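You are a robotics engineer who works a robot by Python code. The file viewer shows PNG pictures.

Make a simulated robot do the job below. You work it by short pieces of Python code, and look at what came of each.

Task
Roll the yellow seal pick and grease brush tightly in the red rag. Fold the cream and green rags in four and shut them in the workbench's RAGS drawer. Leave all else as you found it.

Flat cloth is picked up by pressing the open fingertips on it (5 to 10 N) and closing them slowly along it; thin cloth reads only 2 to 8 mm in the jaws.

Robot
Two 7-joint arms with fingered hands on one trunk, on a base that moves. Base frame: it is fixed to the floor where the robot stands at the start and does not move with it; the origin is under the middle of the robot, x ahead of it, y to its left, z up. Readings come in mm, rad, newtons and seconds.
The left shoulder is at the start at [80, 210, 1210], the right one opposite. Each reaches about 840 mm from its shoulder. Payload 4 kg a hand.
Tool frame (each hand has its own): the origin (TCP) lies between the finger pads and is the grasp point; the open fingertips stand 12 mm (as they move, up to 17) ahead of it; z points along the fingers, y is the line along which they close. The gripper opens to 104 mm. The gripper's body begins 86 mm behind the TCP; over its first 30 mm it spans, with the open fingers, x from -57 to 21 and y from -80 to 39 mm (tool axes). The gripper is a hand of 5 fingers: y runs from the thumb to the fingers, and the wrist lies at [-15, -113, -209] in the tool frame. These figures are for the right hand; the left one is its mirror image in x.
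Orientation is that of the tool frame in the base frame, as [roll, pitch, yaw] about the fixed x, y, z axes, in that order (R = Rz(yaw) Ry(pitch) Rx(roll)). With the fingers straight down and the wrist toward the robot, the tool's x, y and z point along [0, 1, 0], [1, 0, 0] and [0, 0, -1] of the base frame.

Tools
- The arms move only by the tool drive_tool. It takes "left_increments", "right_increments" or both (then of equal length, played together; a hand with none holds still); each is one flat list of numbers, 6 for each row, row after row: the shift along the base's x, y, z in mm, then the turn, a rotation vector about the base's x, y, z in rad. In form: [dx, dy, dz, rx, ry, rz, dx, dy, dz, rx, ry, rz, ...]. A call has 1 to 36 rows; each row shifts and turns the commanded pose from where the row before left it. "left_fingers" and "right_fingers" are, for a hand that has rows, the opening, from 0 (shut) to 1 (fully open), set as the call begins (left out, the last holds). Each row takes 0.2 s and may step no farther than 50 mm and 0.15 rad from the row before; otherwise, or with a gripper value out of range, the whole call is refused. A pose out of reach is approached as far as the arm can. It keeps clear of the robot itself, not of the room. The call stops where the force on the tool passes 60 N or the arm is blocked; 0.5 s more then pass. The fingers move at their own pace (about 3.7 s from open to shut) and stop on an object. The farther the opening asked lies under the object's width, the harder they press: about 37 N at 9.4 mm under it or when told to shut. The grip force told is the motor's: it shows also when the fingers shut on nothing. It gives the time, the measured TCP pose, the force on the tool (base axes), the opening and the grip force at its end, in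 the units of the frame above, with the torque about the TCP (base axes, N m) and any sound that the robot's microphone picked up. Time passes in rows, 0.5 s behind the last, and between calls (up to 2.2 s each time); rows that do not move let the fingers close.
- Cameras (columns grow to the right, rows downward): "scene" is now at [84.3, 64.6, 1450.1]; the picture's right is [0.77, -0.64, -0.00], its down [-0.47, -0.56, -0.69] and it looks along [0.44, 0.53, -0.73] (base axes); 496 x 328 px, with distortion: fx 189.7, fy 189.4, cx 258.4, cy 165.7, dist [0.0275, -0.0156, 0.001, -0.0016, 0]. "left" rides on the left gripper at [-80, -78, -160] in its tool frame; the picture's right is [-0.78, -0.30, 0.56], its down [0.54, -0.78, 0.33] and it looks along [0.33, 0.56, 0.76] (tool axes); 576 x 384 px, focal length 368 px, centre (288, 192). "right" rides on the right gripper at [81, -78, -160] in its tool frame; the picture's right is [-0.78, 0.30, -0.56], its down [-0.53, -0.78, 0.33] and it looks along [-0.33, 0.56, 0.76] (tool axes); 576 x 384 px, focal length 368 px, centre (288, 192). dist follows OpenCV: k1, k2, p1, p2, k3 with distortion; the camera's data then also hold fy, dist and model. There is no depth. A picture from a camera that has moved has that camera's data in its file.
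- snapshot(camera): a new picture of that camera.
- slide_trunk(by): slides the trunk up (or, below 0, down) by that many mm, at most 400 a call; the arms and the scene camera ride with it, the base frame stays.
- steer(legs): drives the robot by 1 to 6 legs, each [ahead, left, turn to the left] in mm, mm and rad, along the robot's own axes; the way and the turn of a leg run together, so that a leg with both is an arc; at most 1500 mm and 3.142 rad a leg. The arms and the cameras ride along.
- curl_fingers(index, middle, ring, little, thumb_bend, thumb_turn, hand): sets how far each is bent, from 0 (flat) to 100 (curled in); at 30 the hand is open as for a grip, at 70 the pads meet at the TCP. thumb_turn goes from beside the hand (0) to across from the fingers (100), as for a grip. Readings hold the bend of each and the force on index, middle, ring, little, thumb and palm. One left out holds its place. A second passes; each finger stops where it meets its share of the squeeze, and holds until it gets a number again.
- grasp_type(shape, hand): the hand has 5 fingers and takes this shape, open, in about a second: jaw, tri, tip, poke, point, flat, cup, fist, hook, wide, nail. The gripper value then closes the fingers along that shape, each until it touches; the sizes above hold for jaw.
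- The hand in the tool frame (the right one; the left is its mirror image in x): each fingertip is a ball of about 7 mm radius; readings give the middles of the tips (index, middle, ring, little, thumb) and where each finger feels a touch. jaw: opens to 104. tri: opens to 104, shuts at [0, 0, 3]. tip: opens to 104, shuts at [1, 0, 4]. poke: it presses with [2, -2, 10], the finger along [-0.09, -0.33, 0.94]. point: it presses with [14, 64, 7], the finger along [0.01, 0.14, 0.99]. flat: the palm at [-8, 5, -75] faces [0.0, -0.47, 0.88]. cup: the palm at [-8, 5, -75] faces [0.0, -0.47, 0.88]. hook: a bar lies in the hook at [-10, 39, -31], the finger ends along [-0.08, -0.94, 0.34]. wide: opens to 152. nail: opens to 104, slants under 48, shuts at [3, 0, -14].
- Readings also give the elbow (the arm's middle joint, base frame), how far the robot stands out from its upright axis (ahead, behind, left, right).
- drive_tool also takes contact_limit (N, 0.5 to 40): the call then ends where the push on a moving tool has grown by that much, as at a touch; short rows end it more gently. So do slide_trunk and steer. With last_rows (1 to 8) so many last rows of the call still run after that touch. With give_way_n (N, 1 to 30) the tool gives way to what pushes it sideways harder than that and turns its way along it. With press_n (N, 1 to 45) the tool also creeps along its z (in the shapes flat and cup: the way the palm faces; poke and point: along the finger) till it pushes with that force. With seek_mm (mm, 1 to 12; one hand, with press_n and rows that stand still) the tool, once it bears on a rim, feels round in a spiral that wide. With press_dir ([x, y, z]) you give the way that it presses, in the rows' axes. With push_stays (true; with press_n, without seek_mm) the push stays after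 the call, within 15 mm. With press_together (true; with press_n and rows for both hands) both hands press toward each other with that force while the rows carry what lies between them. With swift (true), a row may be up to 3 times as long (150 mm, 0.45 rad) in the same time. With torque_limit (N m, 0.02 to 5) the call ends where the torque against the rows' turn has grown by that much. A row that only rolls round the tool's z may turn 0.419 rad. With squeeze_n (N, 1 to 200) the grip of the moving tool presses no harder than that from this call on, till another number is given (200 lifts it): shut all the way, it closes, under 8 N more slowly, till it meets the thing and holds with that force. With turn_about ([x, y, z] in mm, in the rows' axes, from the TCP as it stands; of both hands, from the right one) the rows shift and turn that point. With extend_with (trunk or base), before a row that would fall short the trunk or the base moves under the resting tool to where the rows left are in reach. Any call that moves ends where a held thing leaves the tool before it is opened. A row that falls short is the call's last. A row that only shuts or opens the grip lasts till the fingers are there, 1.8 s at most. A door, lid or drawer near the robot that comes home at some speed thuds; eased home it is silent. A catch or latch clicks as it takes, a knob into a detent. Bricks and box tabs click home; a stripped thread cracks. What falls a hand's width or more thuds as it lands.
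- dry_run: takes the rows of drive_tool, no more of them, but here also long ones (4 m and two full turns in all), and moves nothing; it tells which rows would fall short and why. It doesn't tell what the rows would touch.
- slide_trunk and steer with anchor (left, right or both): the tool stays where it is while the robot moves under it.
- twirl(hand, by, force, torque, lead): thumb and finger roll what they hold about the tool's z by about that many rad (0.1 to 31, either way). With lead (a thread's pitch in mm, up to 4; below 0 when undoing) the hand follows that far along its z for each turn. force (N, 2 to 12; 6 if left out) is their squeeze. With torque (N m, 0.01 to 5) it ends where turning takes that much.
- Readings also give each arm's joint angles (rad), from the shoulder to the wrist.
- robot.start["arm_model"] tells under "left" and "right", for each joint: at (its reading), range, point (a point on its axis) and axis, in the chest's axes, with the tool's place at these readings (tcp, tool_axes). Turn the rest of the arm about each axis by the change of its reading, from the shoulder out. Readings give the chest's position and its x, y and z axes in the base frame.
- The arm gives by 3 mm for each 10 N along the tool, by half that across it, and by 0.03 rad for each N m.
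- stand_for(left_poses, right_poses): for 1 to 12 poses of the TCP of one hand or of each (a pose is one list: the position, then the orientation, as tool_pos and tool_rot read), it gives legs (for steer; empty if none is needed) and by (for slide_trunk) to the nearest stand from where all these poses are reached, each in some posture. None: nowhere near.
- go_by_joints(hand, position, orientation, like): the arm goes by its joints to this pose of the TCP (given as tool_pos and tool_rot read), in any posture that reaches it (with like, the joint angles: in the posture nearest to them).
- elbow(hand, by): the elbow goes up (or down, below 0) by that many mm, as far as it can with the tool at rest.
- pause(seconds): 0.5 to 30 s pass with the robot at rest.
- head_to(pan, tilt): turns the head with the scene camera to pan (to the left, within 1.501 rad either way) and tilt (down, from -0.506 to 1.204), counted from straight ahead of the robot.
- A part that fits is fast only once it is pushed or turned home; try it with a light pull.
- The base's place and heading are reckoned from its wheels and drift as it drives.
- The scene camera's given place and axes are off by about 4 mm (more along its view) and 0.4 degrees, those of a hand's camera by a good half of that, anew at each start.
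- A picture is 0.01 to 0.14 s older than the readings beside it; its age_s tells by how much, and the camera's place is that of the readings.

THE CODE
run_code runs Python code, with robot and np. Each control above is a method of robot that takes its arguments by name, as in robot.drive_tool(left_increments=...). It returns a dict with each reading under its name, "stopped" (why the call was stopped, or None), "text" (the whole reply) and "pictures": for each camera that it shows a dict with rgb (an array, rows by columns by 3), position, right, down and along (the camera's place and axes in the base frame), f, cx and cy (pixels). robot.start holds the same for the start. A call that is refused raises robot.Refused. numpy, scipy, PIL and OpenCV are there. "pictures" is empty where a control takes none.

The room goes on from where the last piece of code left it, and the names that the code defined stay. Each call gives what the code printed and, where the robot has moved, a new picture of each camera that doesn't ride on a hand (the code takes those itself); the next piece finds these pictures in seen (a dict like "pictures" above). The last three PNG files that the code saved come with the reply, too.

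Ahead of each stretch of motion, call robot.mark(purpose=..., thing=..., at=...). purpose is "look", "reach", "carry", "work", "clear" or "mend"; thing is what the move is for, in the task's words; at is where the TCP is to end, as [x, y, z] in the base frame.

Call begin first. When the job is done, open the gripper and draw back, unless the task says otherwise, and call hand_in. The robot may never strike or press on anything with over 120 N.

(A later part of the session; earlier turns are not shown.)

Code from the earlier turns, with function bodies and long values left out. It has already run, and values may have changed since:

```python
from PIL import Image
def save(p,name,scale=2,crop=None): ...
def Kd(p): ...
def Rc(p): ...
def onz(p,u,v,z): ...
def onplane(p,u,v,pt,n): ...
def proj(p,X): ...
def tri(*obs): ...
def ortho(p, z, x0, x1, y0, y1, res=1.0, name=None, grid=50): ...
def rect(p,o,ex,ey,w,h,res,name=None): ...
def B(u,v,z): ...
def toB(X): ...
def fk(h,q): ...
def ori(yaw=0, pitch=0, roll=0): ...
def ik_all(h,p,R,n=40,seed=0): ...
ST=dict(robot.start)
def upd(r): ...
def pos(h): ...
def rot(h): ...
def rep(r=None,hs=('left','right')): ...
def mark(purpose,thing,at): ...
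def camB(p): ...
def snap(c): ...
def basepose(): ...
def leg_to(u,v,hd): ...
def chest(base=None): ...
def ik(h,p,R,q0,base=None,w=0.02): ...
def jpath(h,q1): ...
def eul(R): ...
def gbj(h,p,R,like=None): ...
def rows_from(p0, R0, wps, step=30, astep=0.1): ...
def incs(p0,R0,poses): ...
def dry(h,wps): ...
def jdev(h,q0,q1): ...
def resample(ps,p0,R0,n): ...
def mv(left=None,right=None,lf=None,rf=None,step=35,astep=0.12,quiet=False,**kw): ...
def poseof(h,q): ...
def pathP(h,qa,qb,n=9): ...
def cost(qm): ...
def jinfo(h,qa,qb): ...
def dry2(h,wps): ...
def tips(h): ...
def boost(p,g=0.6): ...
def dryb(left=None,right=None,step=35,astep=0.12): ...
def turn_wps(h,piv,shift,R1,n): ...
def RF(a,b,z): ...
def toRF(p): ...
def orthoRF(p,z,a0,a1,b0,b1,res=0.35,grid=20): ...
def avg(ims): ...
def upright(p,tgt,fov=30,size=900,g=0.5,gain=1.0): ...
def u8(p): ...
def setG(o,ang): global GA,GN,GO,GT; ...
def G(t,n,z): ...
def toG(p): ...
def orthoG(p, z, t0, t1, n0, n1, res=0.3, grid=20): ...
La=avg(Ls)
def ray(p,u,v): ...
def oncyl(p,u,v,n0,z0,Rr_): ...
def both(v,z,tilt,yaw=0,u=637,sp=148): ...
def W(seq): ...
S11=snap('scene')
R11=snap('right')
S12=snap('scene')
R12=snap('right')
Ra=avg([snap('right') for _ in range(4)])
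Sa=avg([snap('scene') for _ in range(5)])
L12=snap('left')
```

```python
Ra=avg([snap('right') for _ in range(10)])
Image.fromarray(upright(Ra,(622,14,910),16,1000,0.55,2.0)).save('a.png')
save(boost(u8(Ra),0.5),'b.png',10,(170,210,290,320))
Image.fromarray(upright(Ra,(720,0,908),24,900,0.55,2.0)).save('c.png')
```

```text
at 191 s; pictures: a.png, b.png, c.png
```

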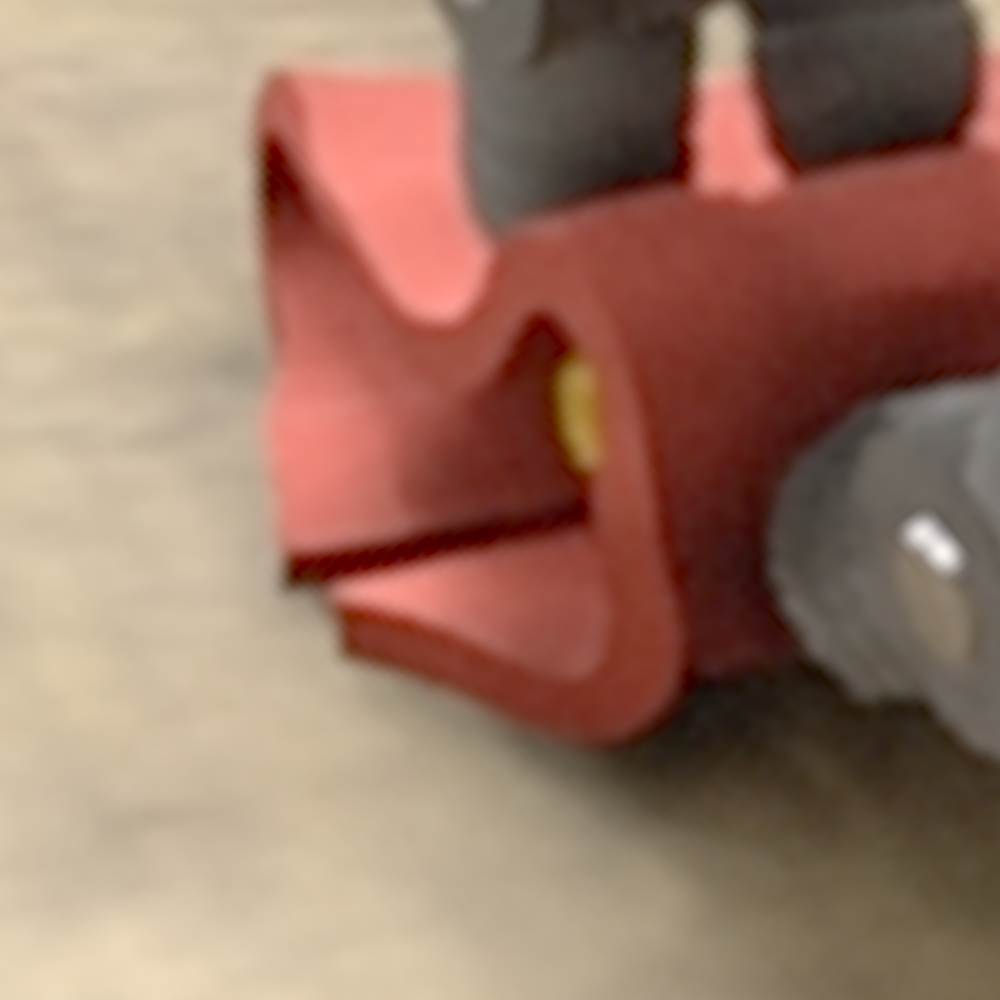

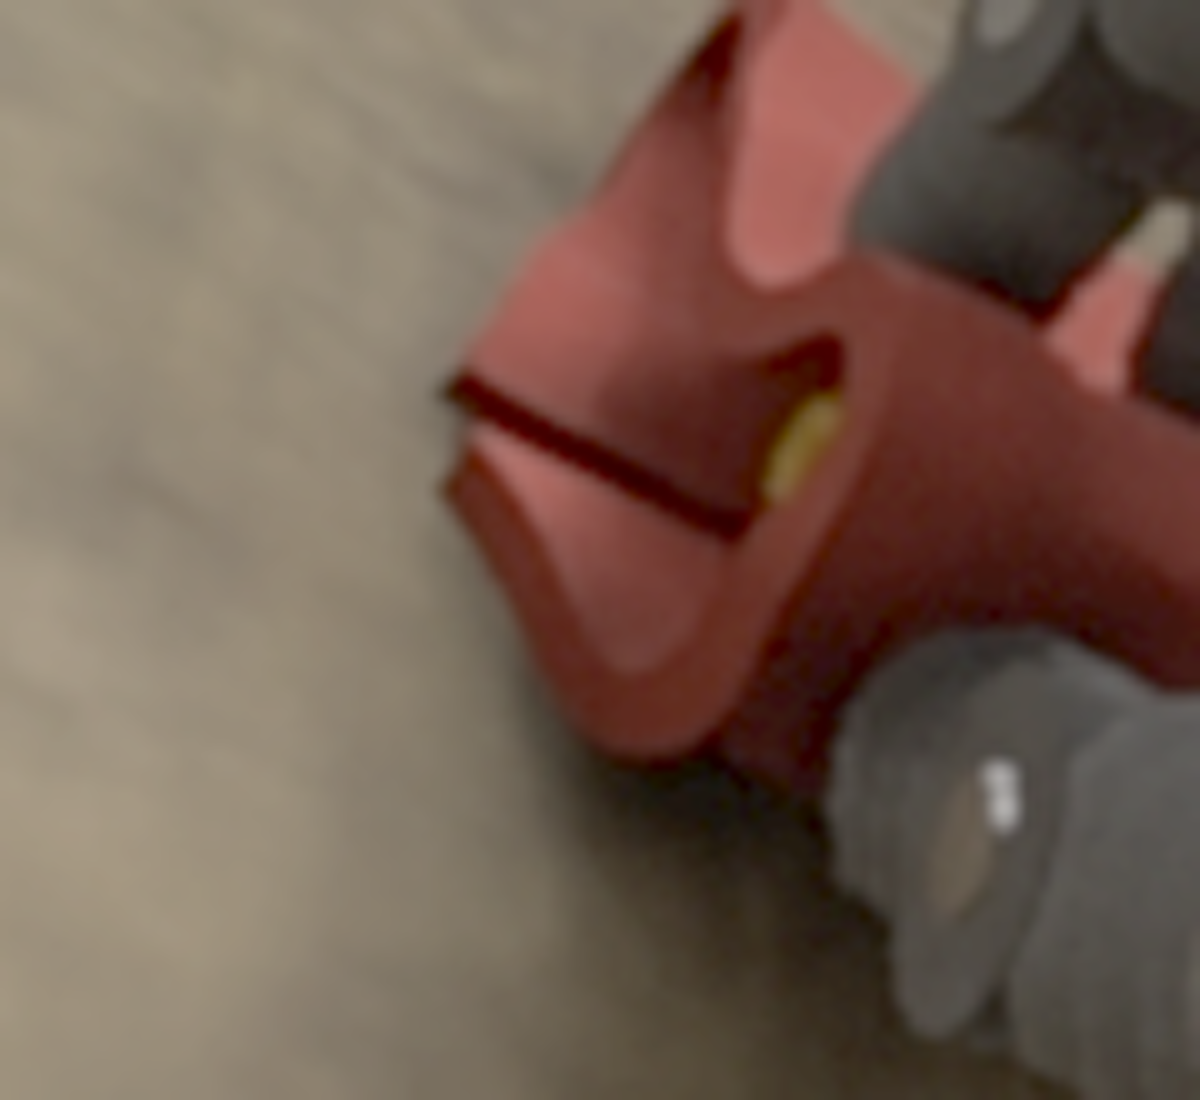

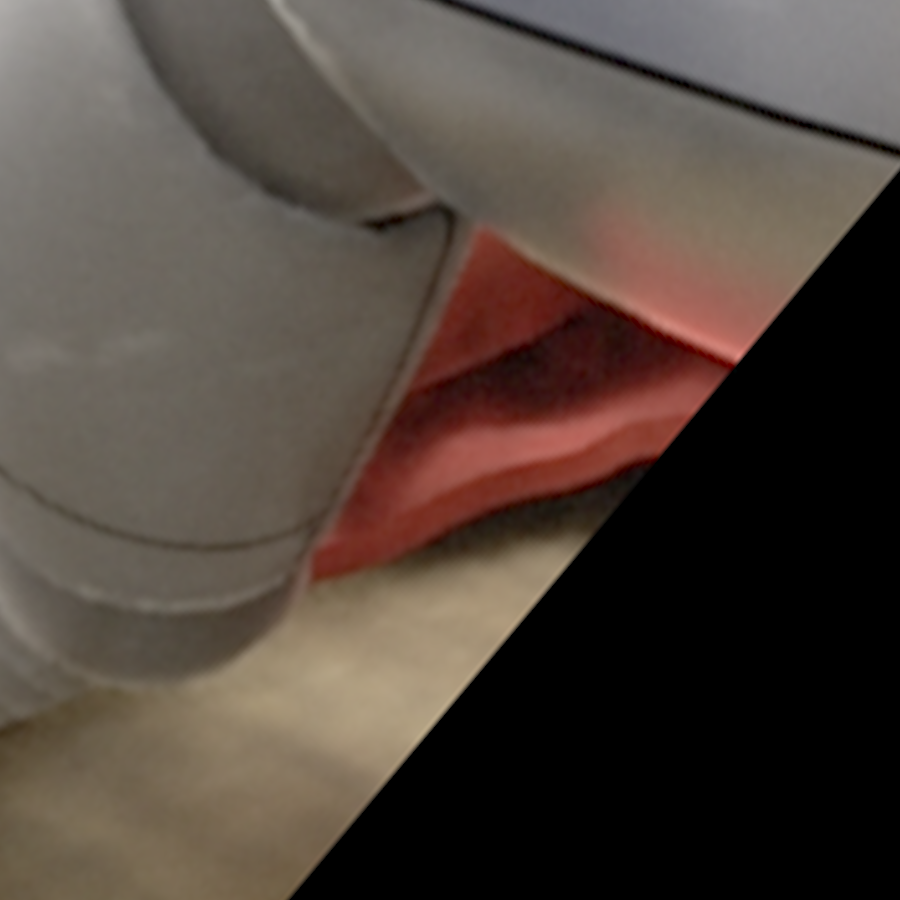

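```python
mark('work','red rag',(637,22,930))
r=mv(**W([(22,931,42,0,637,150,5)]))
def look3():
    global Ra,Sa,La
    Ra=avg([snap('right') for _ in range(4)]); Sa=avg([snap('scene') for _ in range(4)]); La=snap('left')
    p=pos('right')
    Image.fromarray(upright(Ra,(p[0]+3,p[1]+8,920),40,900,0.5,1.4)).save('a.png')
    c=proj(Sa,[[715,p[1]+10,915]])[0].astype(int); save(boost(u8(Sa),0.55),'b.png',10,(c[0]-45,c[1]-45,c[0]+45,c[1]+45))
    Image.fromarray(ortho(La,904,620,840,-70,120,0.25,None,20)).save('c.png')
look3()
```

```text
left p [787.   26.6 930.5] z [ 0.    0.67 -0.74] y [ 0.   -0.74 -0.67] F [ 1.2  4.6 -0.1] w 0.8 gf 9.8 ff [0.0, 0.1, 0.0, 0.1, 0.0, 0.0] elb [ 673.  245. 1184.] q [-0.07  1.48 -1.6   1.    1.46 -1.57 -0.49]
right p [636.7  21.9 931. ] z [-0.    0.67 -0.74] y [-0.    0.74  0.67] F [ 1.  -1.7 -0.4] w 11.6 gf 10.2 ff [0.0, 0.0, 0.0, 0.0, 0.0, 0.0] elb [ 419. -394. 1011.] q [ 1.28  0.82 -1.85  1.8   2.13 -0.93 -1.48]
  > left joints allow a turn about the tool's z of: [0.698, -1.92]
  > right joints allow a turn about the tool's z of: [0.698, -2.618]
at 192 s; pictures: scene, a.png, b.png, c.png
```

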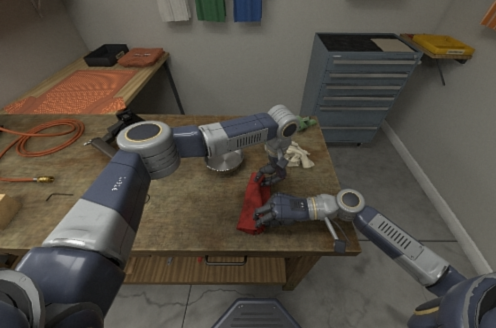

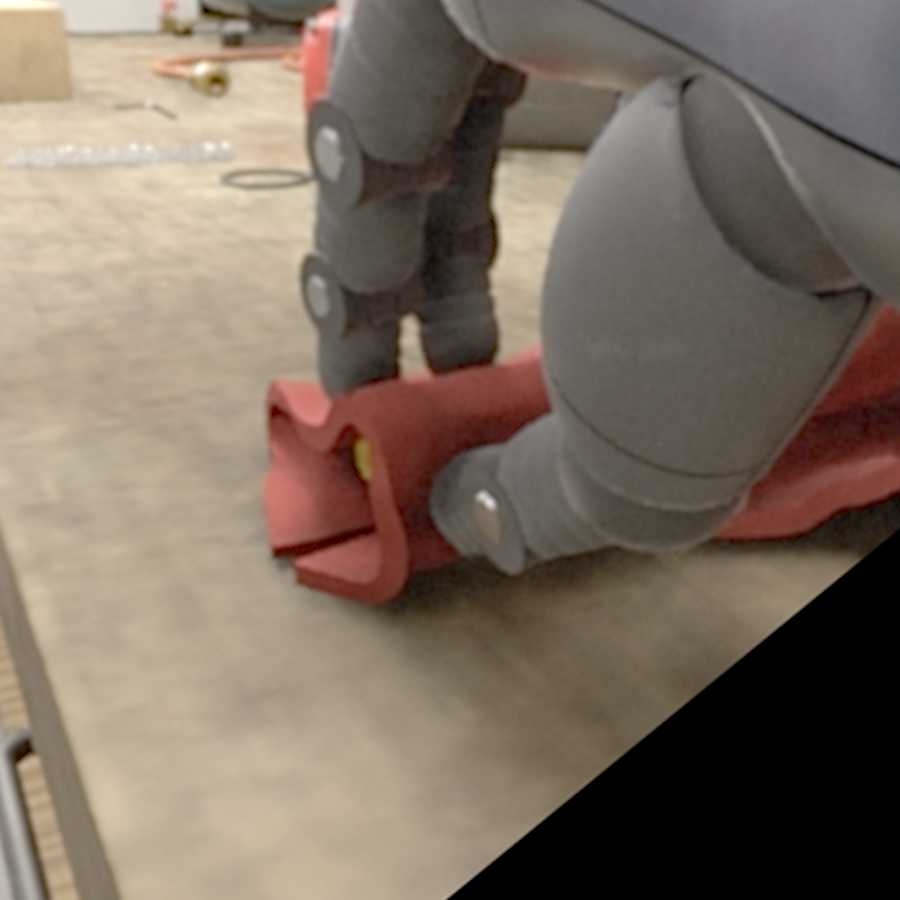

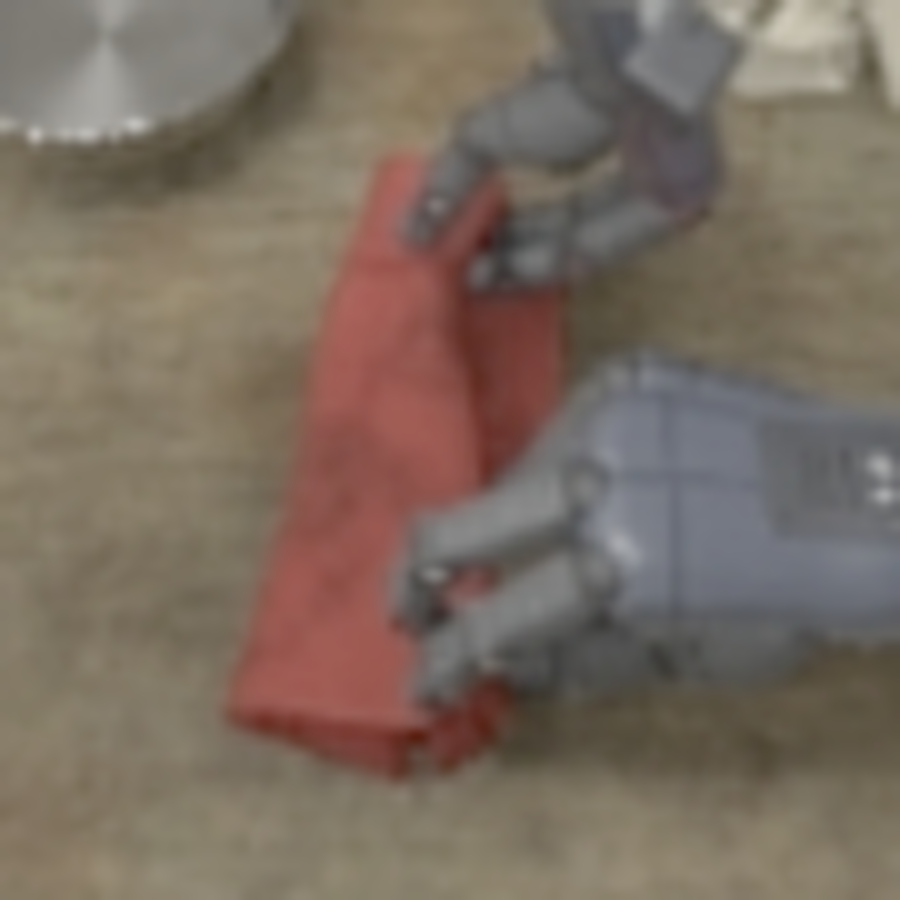

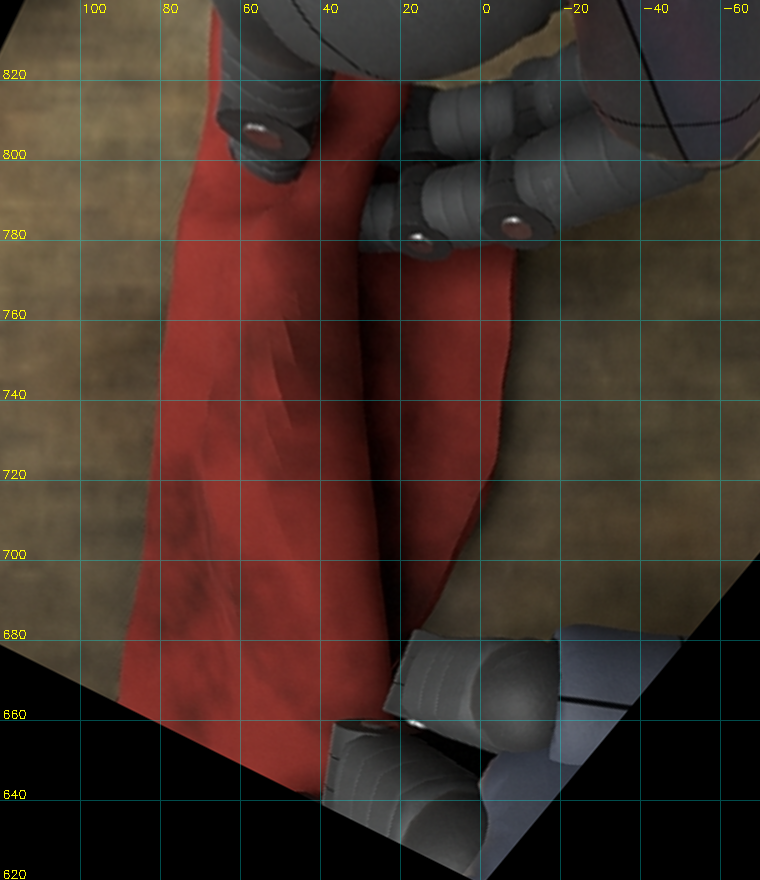

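```python
wl=[((787,27,941),ori(-90,-48),3),((787,42,941),None,4)]
wr=[((637,20,947),ori(90,55),3),((637,45,946),None,4)]
dryb(left=wl,right=wr)
mark('mend','red rag',(637,45,946))
r=mv(left=wl,right=wr)
look3()
```

```text
7 ['every row is in reach']
left p [787.2  40.9 940.6] z [-0.    0.74 -0.67] y [ 0.   -0.67 -0.74] F [2.4 0.8 0.5] w 0.8 gf 10.4 ff [0.0, 0.0, 0.0, 0.0, 0.0, 0.0] elb [ 673.  235. 1190.] q [-0.1   1.5  -1.62  0.97  1.44 -1.65 -0.5 ]
right p [637.2  44.5 946.7] z [-0.    0.82 -0.58] y [0.01 0.58 0.82] F [ 1.4 -0.7 -0.3] w 7.2 gf 10.2 ff [0.1, 0.0, 0.0, 0.0, 0.0, 0.1] elb [ 399. -358.  974.] q [ 1.33  0.64 -1.85  1.71  2.25 -1.02 -1.64]
  > left joints allow a turn about the tool's z of: [0.698, -2.094]
  > right joints allow a turn about the tool's z of: [1.571, -2.269]
at 195 s; pictures: scene, a.png, b.png, c.png
```

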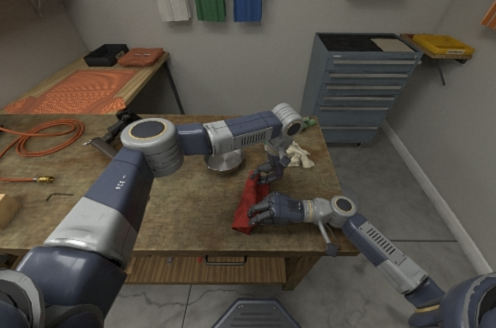

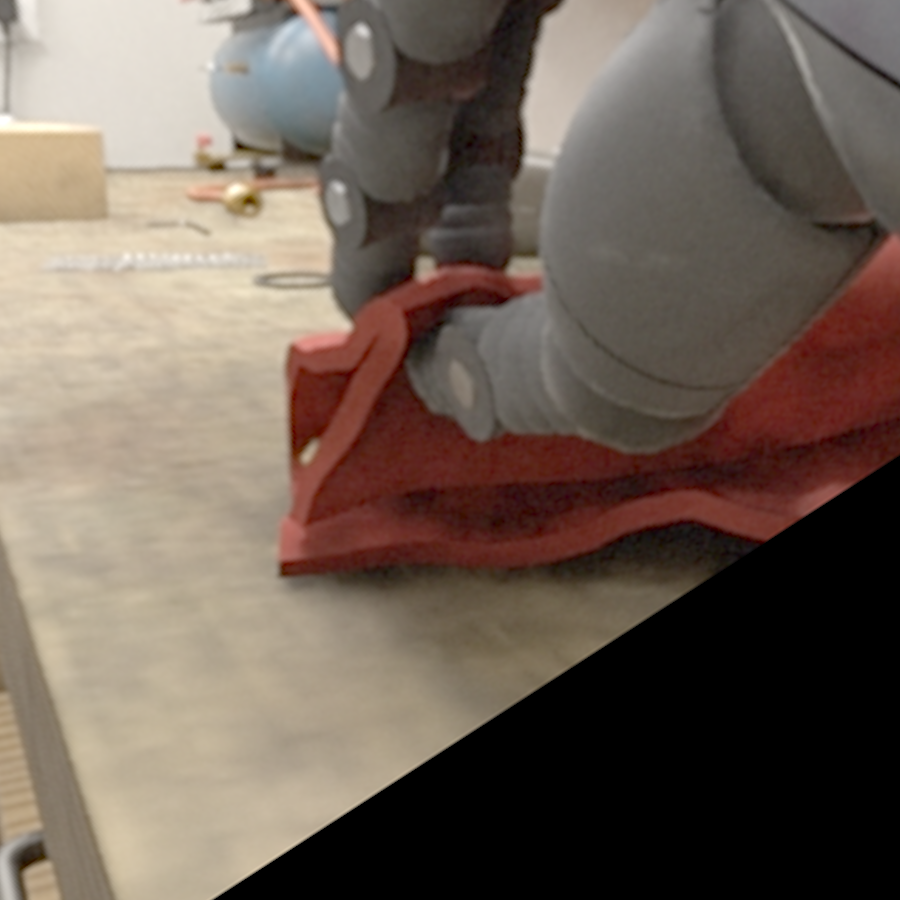

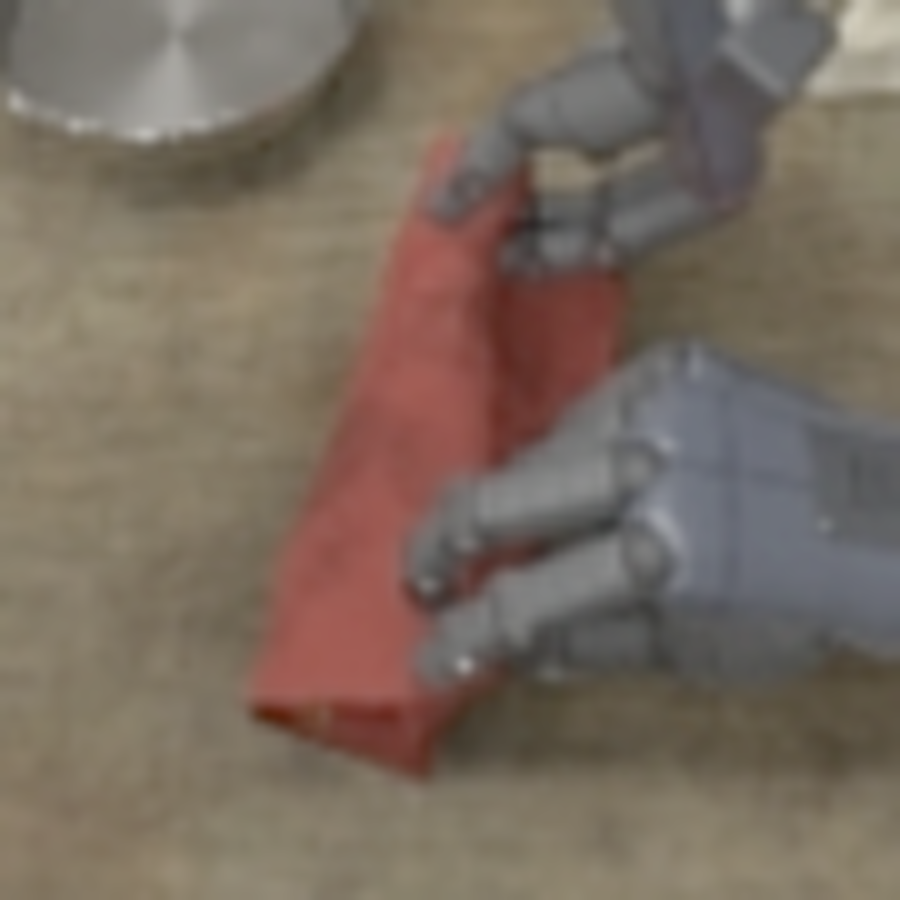

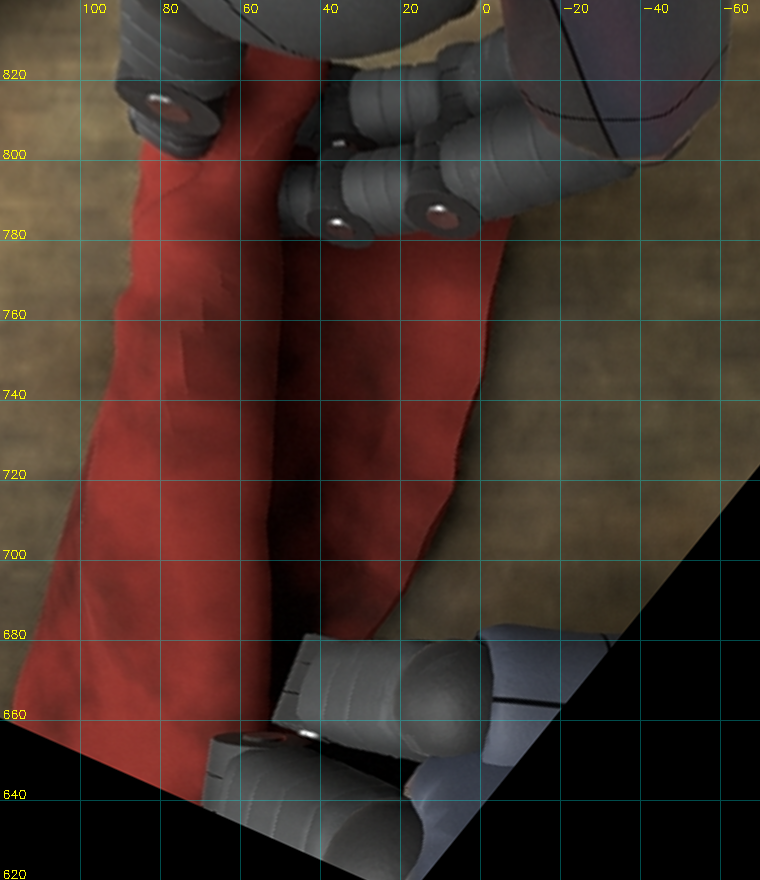

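```python
Ra=avg([snap('right') for _ in range(10)]); Sa=avg([snap('scene') for _ in range(12)])
print(tips('right').round(0)[[0,1,4]],tips('left').round(0)[[0,1,4]],ST['right_bend'],ST['left_bend'])
save(boost(u8(Ra),0.5),'a.png',9,(170,210,300,320))
c=proj(Sa,[[620,65,915]])[0].astype(int); print(c); save(boost(u8(Sa),0.55),'b.png',24,(c[0]-20,c[1]-15,c[0]+20,c[1]+15))
```

```text
[[628.  51. 950.]
 [647.  53. 955.]
 [639.  41. 940.]] [[778.  39. 933.]
 [797.  43. 935.]
 [788.  52. 949.]] [69.0, 67.0, 100.0, 100.0, 68.0, 100.0] [69.0, 71.0, 100.0, 100.0, 66.0, 100.0]
[247 232]
at 195 s; pictures: a.png, b.png
```

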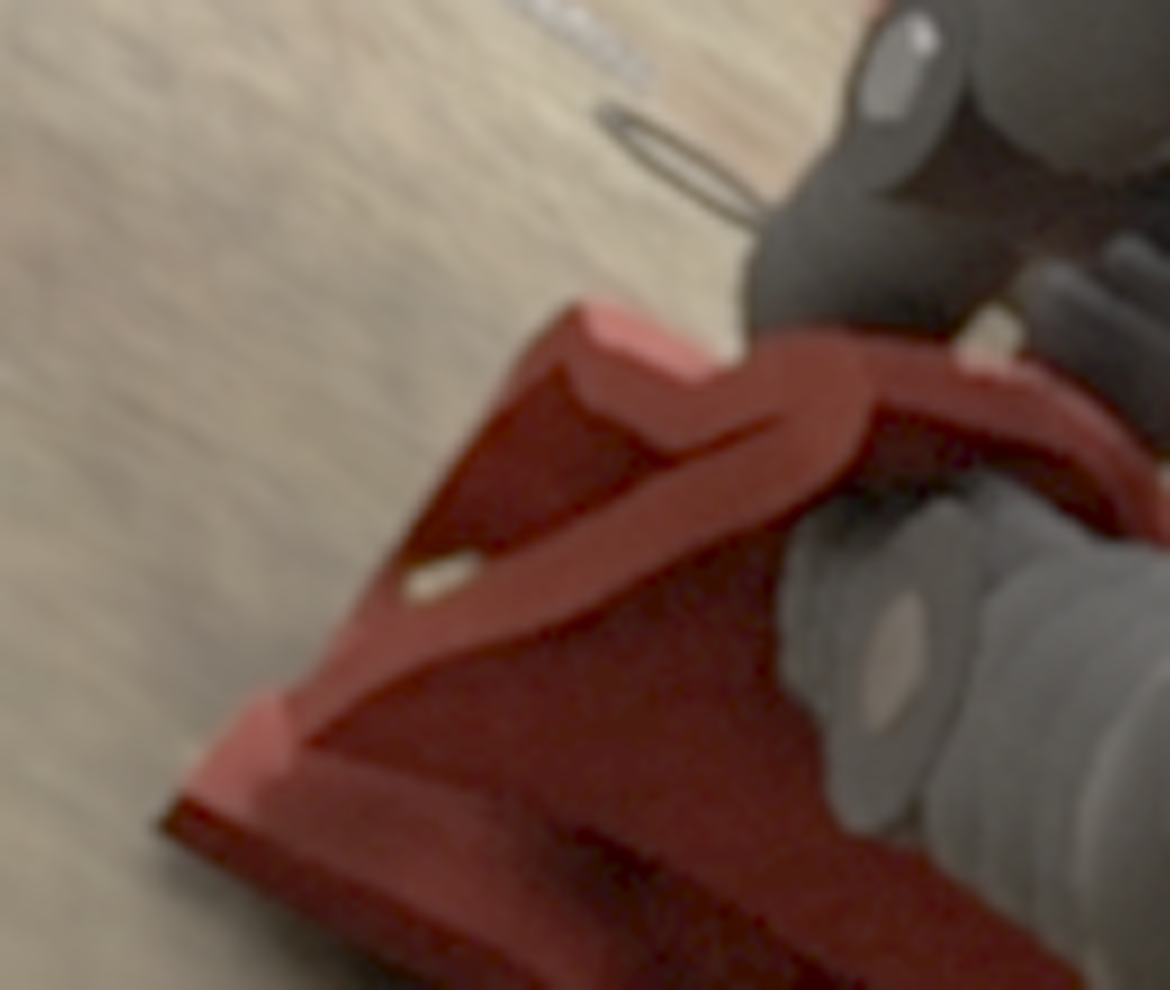

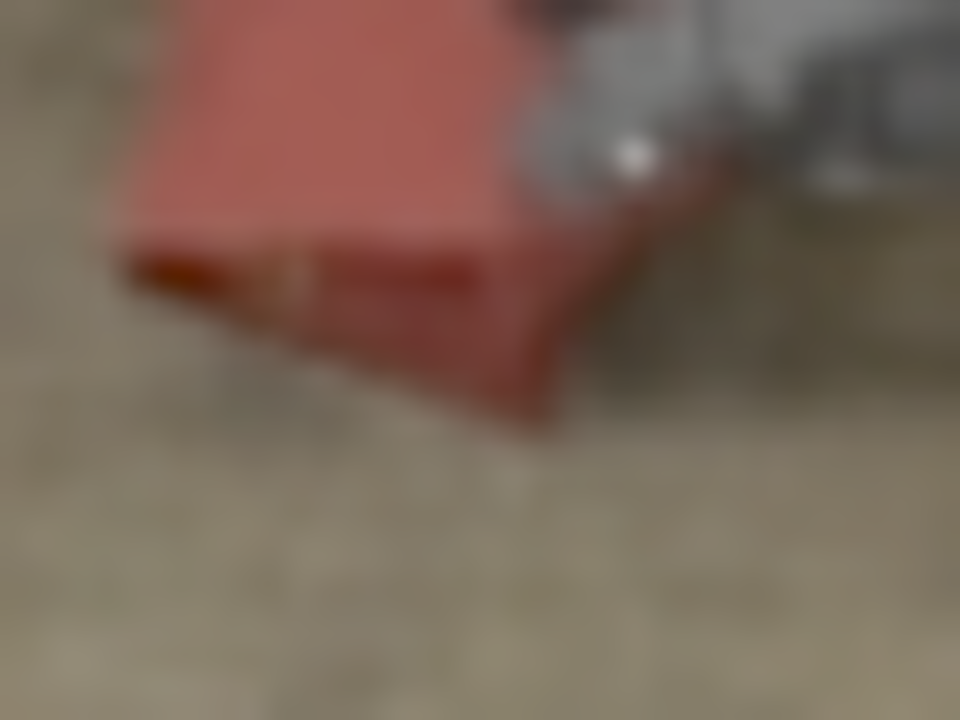

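```python
print(tri((Sa,227+275/24,217+285/24),(Ra,170+440/9,210+580/9)))
wl=[((787,58,923),ori(-90,-42),4),((787,70,921),ori(-92,-42),3)]
wr=[((637,54,925),ori(90,44),4),((637,72,922),ori(88,42),3)]
dryb(left=wl,right=wr)
mark('work','red rag',wr[-1][0])
r=mv(left=wl,right=wr)
def look3(v0=-30,v1=160):
    global Ra,Sa,La
    Ra=avg([snap('right') for _ in range(5)]); Sa=avg([snap('scene') for _ in range(6)]); La=snap('left')
    p=pos('right')
    Image.fromarray(upright(Ra,(p[0]+3,p[1]+8,920),40,900,0.5,1.4)).save('a.png')
    c=proj(Sa,[[715,p[1]+10,915]])[0].astype(int); save(boost(u8(Sa),0.55),'b.png',10,(c[0]-45,c[1]-45,c[0]+45,c[1]+45))
    Image.fromarray(ortho(La,904,620,840,v0,v1,0.25,None,20)).save('c.png')
look3()
```

```text
(array([630.1,  92.6, 910.9]), [1.3, 1.3])
7 ['every row is in reach']
left p [787.1  70.9 920.9] z [ 0.03  0.67 -0.74] y [-0.02 -0.74 -0.67] F [0.6 0.6 0.5] w 0.6 gf 10.3 ff [0.1, 0.0, 0.0, 0.1, 0.1, 0.1] elb [ 670.  287. 1180.] q [ 0.07  1.46 -1.62  1.13  1.45 -1.55 -0.54]
right p [637.3  72.2 921.8] z [ 0.02  0.68 -0.74] y [0.02 0.74 0.68] F [-0.5 -1.5  0.5] w 6.6 gf 10.1 ff [0.0, 0.1, 0.0, 0.1, 0.1, 0.1] elb [ 440. -374.  996.] q [ 1.16  0.75 -1.87  1.8   2.05 -0.76 -1.43]
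  > left joints allow a turn about the tool's z of: [0.873, -1.92]
  > right joints allow a turn about the tool's z of: [0.524, -2.967]
at 196 s; pictures: scene, a.png, b.png, c.png
```

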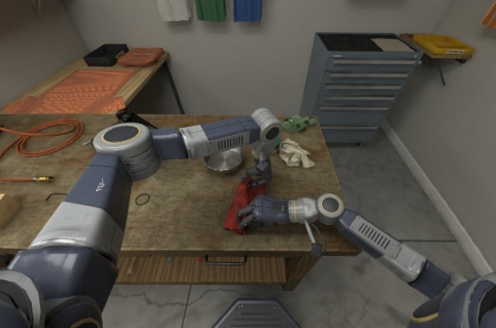

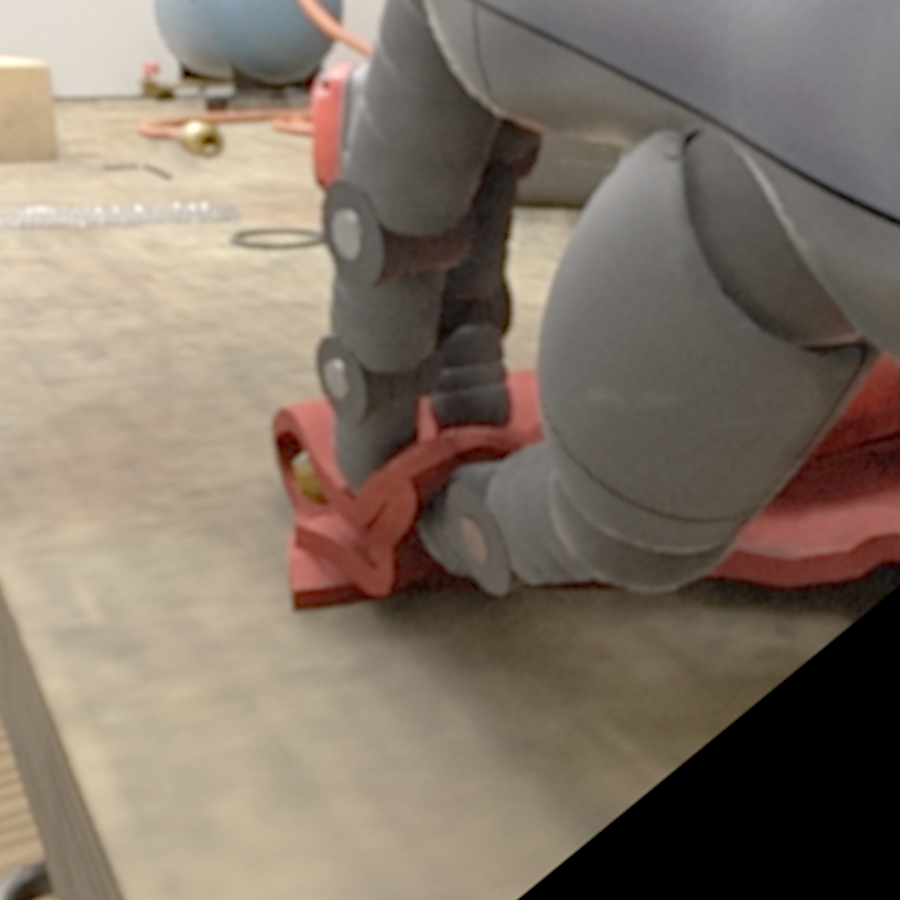

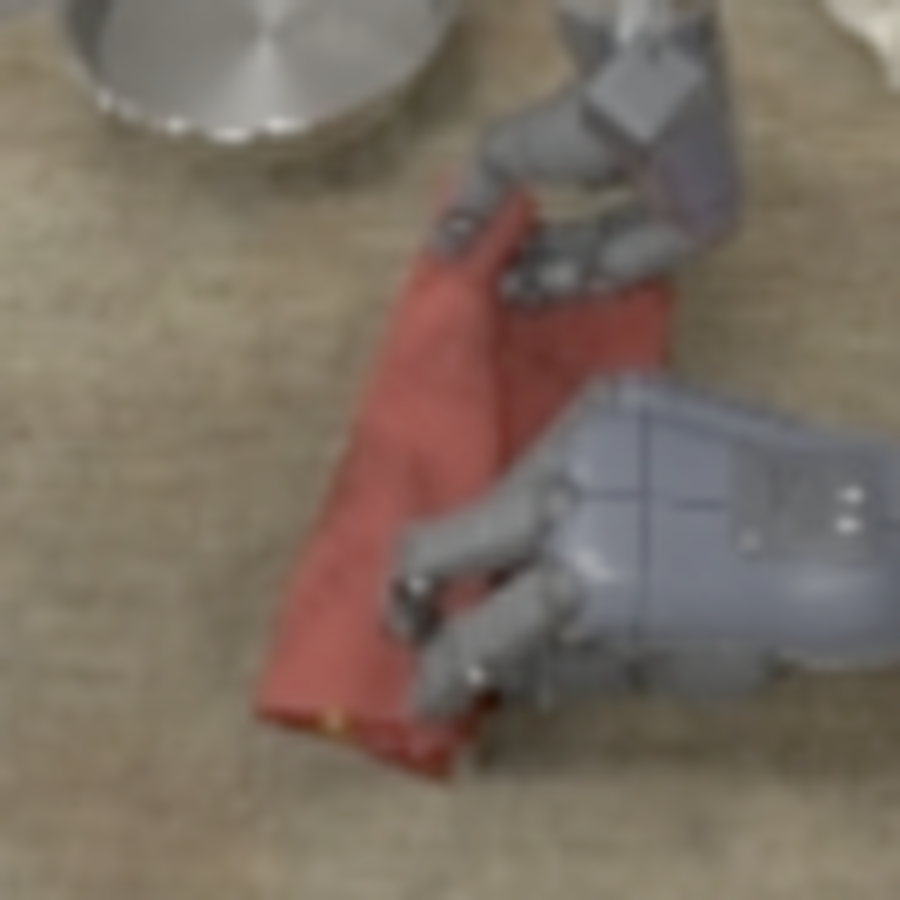

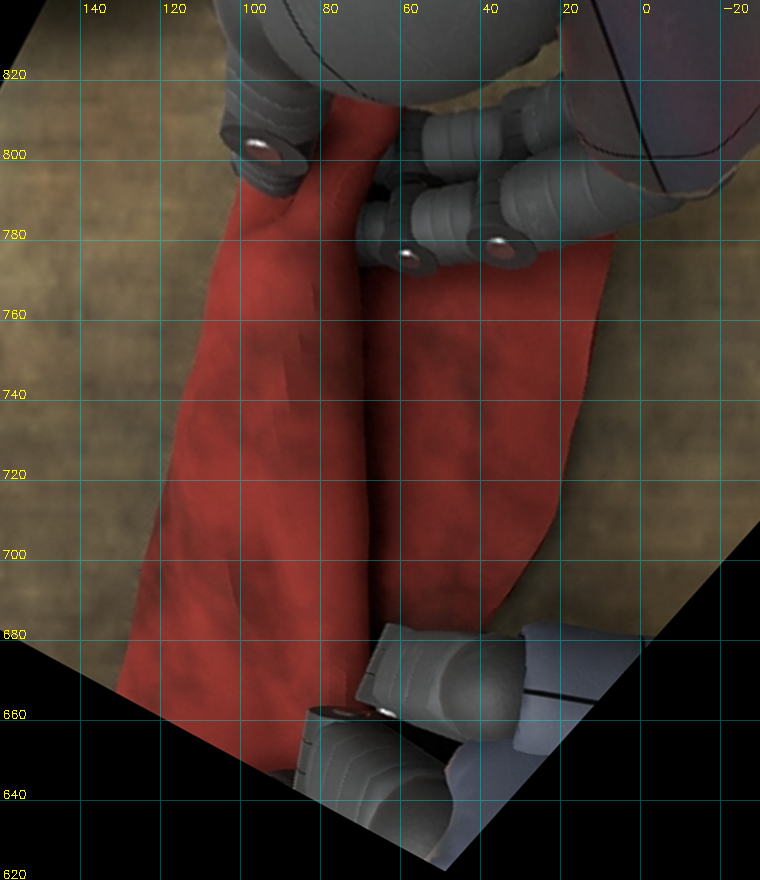

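```python
Ra=avg([snap('right') for _ in range(14)]); Sa=avg([snap('scene') for _ in range(14)])
Image.fromarray(upright(Ra,(622,88,912),15,1000,0.6,2.2)).save('a.png')
c=proj(Sa,[[620,90,915]])[0].astype(int); print(c); save(boost(u8(Sa),0.55),'b.png',24,(c[0]-20,c[1]-15,c[0]+20,c[1]+15))
Image.fromarray(upright(Ra,(690,60,910),36,1000,0.55,2.2)).save('c.png')
print(tips('right').round(0)[[0,1,4]],tips('left').round(0)[[0,1,4]], Ra['position'])
```

```text
[238 232]
[[628.  80. 924.]
 [647.  81. 927.]
 [639.  67. 916.]] [[778.  70. 914.]
 [797.  72. 916.]
 [789.  82. 928.]] [551.969 -91.061 986.7  ]
at 196 s; pictures: a.png, b.png, c.png
```

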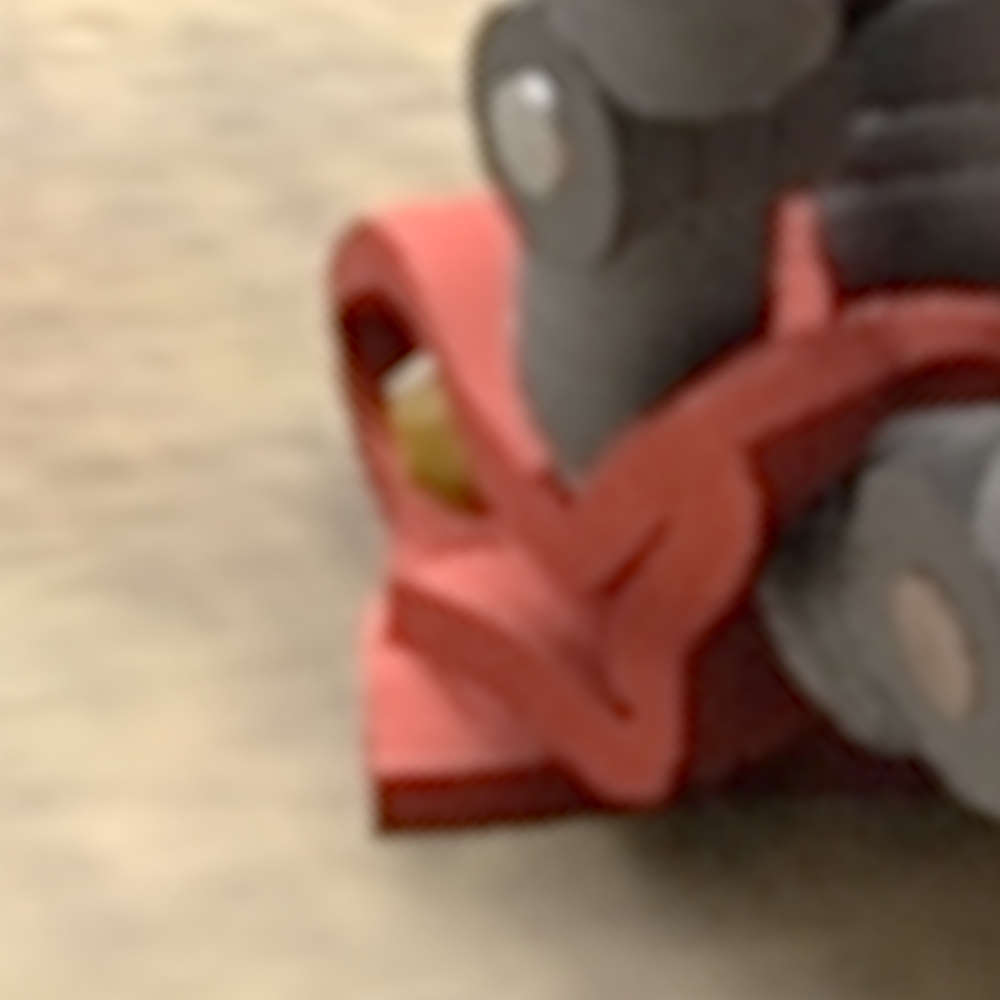

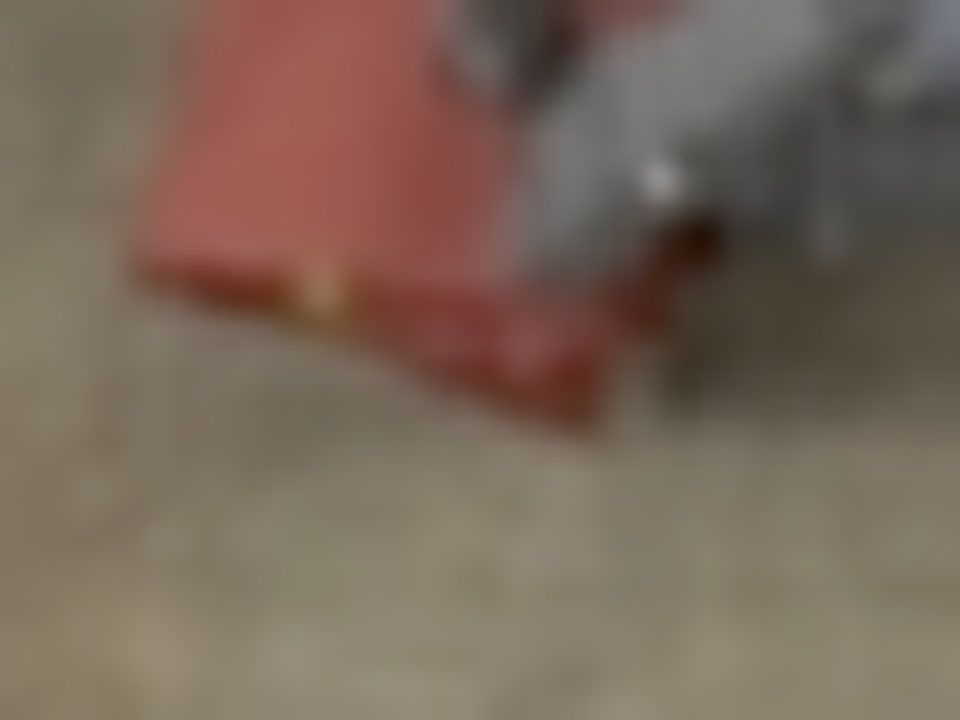

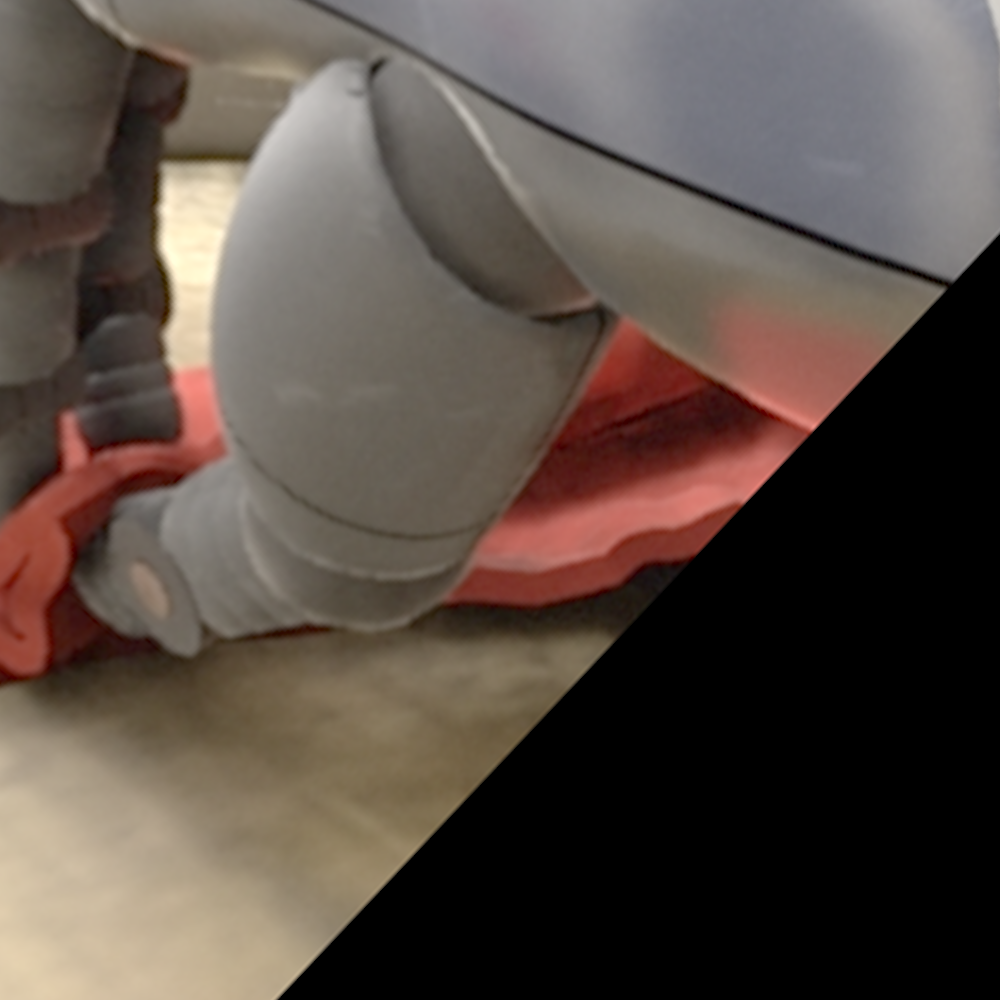

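```python
wl=[((787,71,917),ori(-94,-42),2),(None,ori(-98,-42),5)]
wr=[((637,71,933),ori(86,48),2),((639,100,933),ori(80,48),5)]
dryb(left=wl,right=wr)
mark('work','red rag',wr[-1][0])
r=mv(left=wl,right=wr)
look3(-10,180)
```

```text
7 ['every row is in reach']
left p [786.5  70.2 918. ] z [ 0.09  0.66 -0.74] y [-0.1  -0.74 -0.67] F [1.2 2.2 2.1] w 0.8 gf 10.4 ff [0.1, 0.1, 0.0, 0.0, 0.0, 0.0] elb [ 670.  287. 1179.] q [ 0.08  1.46 -1.63  1.16  1.44 -1.54 -0.62]
right p [638.3 100.3 932.8] z [ 0.13  0.73 -0.67] y [0.11 0.66 0.74] F [ 0.6 -2.8  1.9] w 6.4 gf 9.9 ff [0.0, 0.0, 0.0, 0.0, 0.0, 0.0] elb [ 416. -358.  977.] q [ 1.25  0.64 -2.    1.86  2.   -0.57 -1.46]
  > left joints allow a turn about the tool's z of: [1.047, -1.92]
  > right joints allow a turn about the tool's z of: [1.396, -4.887]
at 198 s; pictures: scene, a.png, b.png, c.png
```

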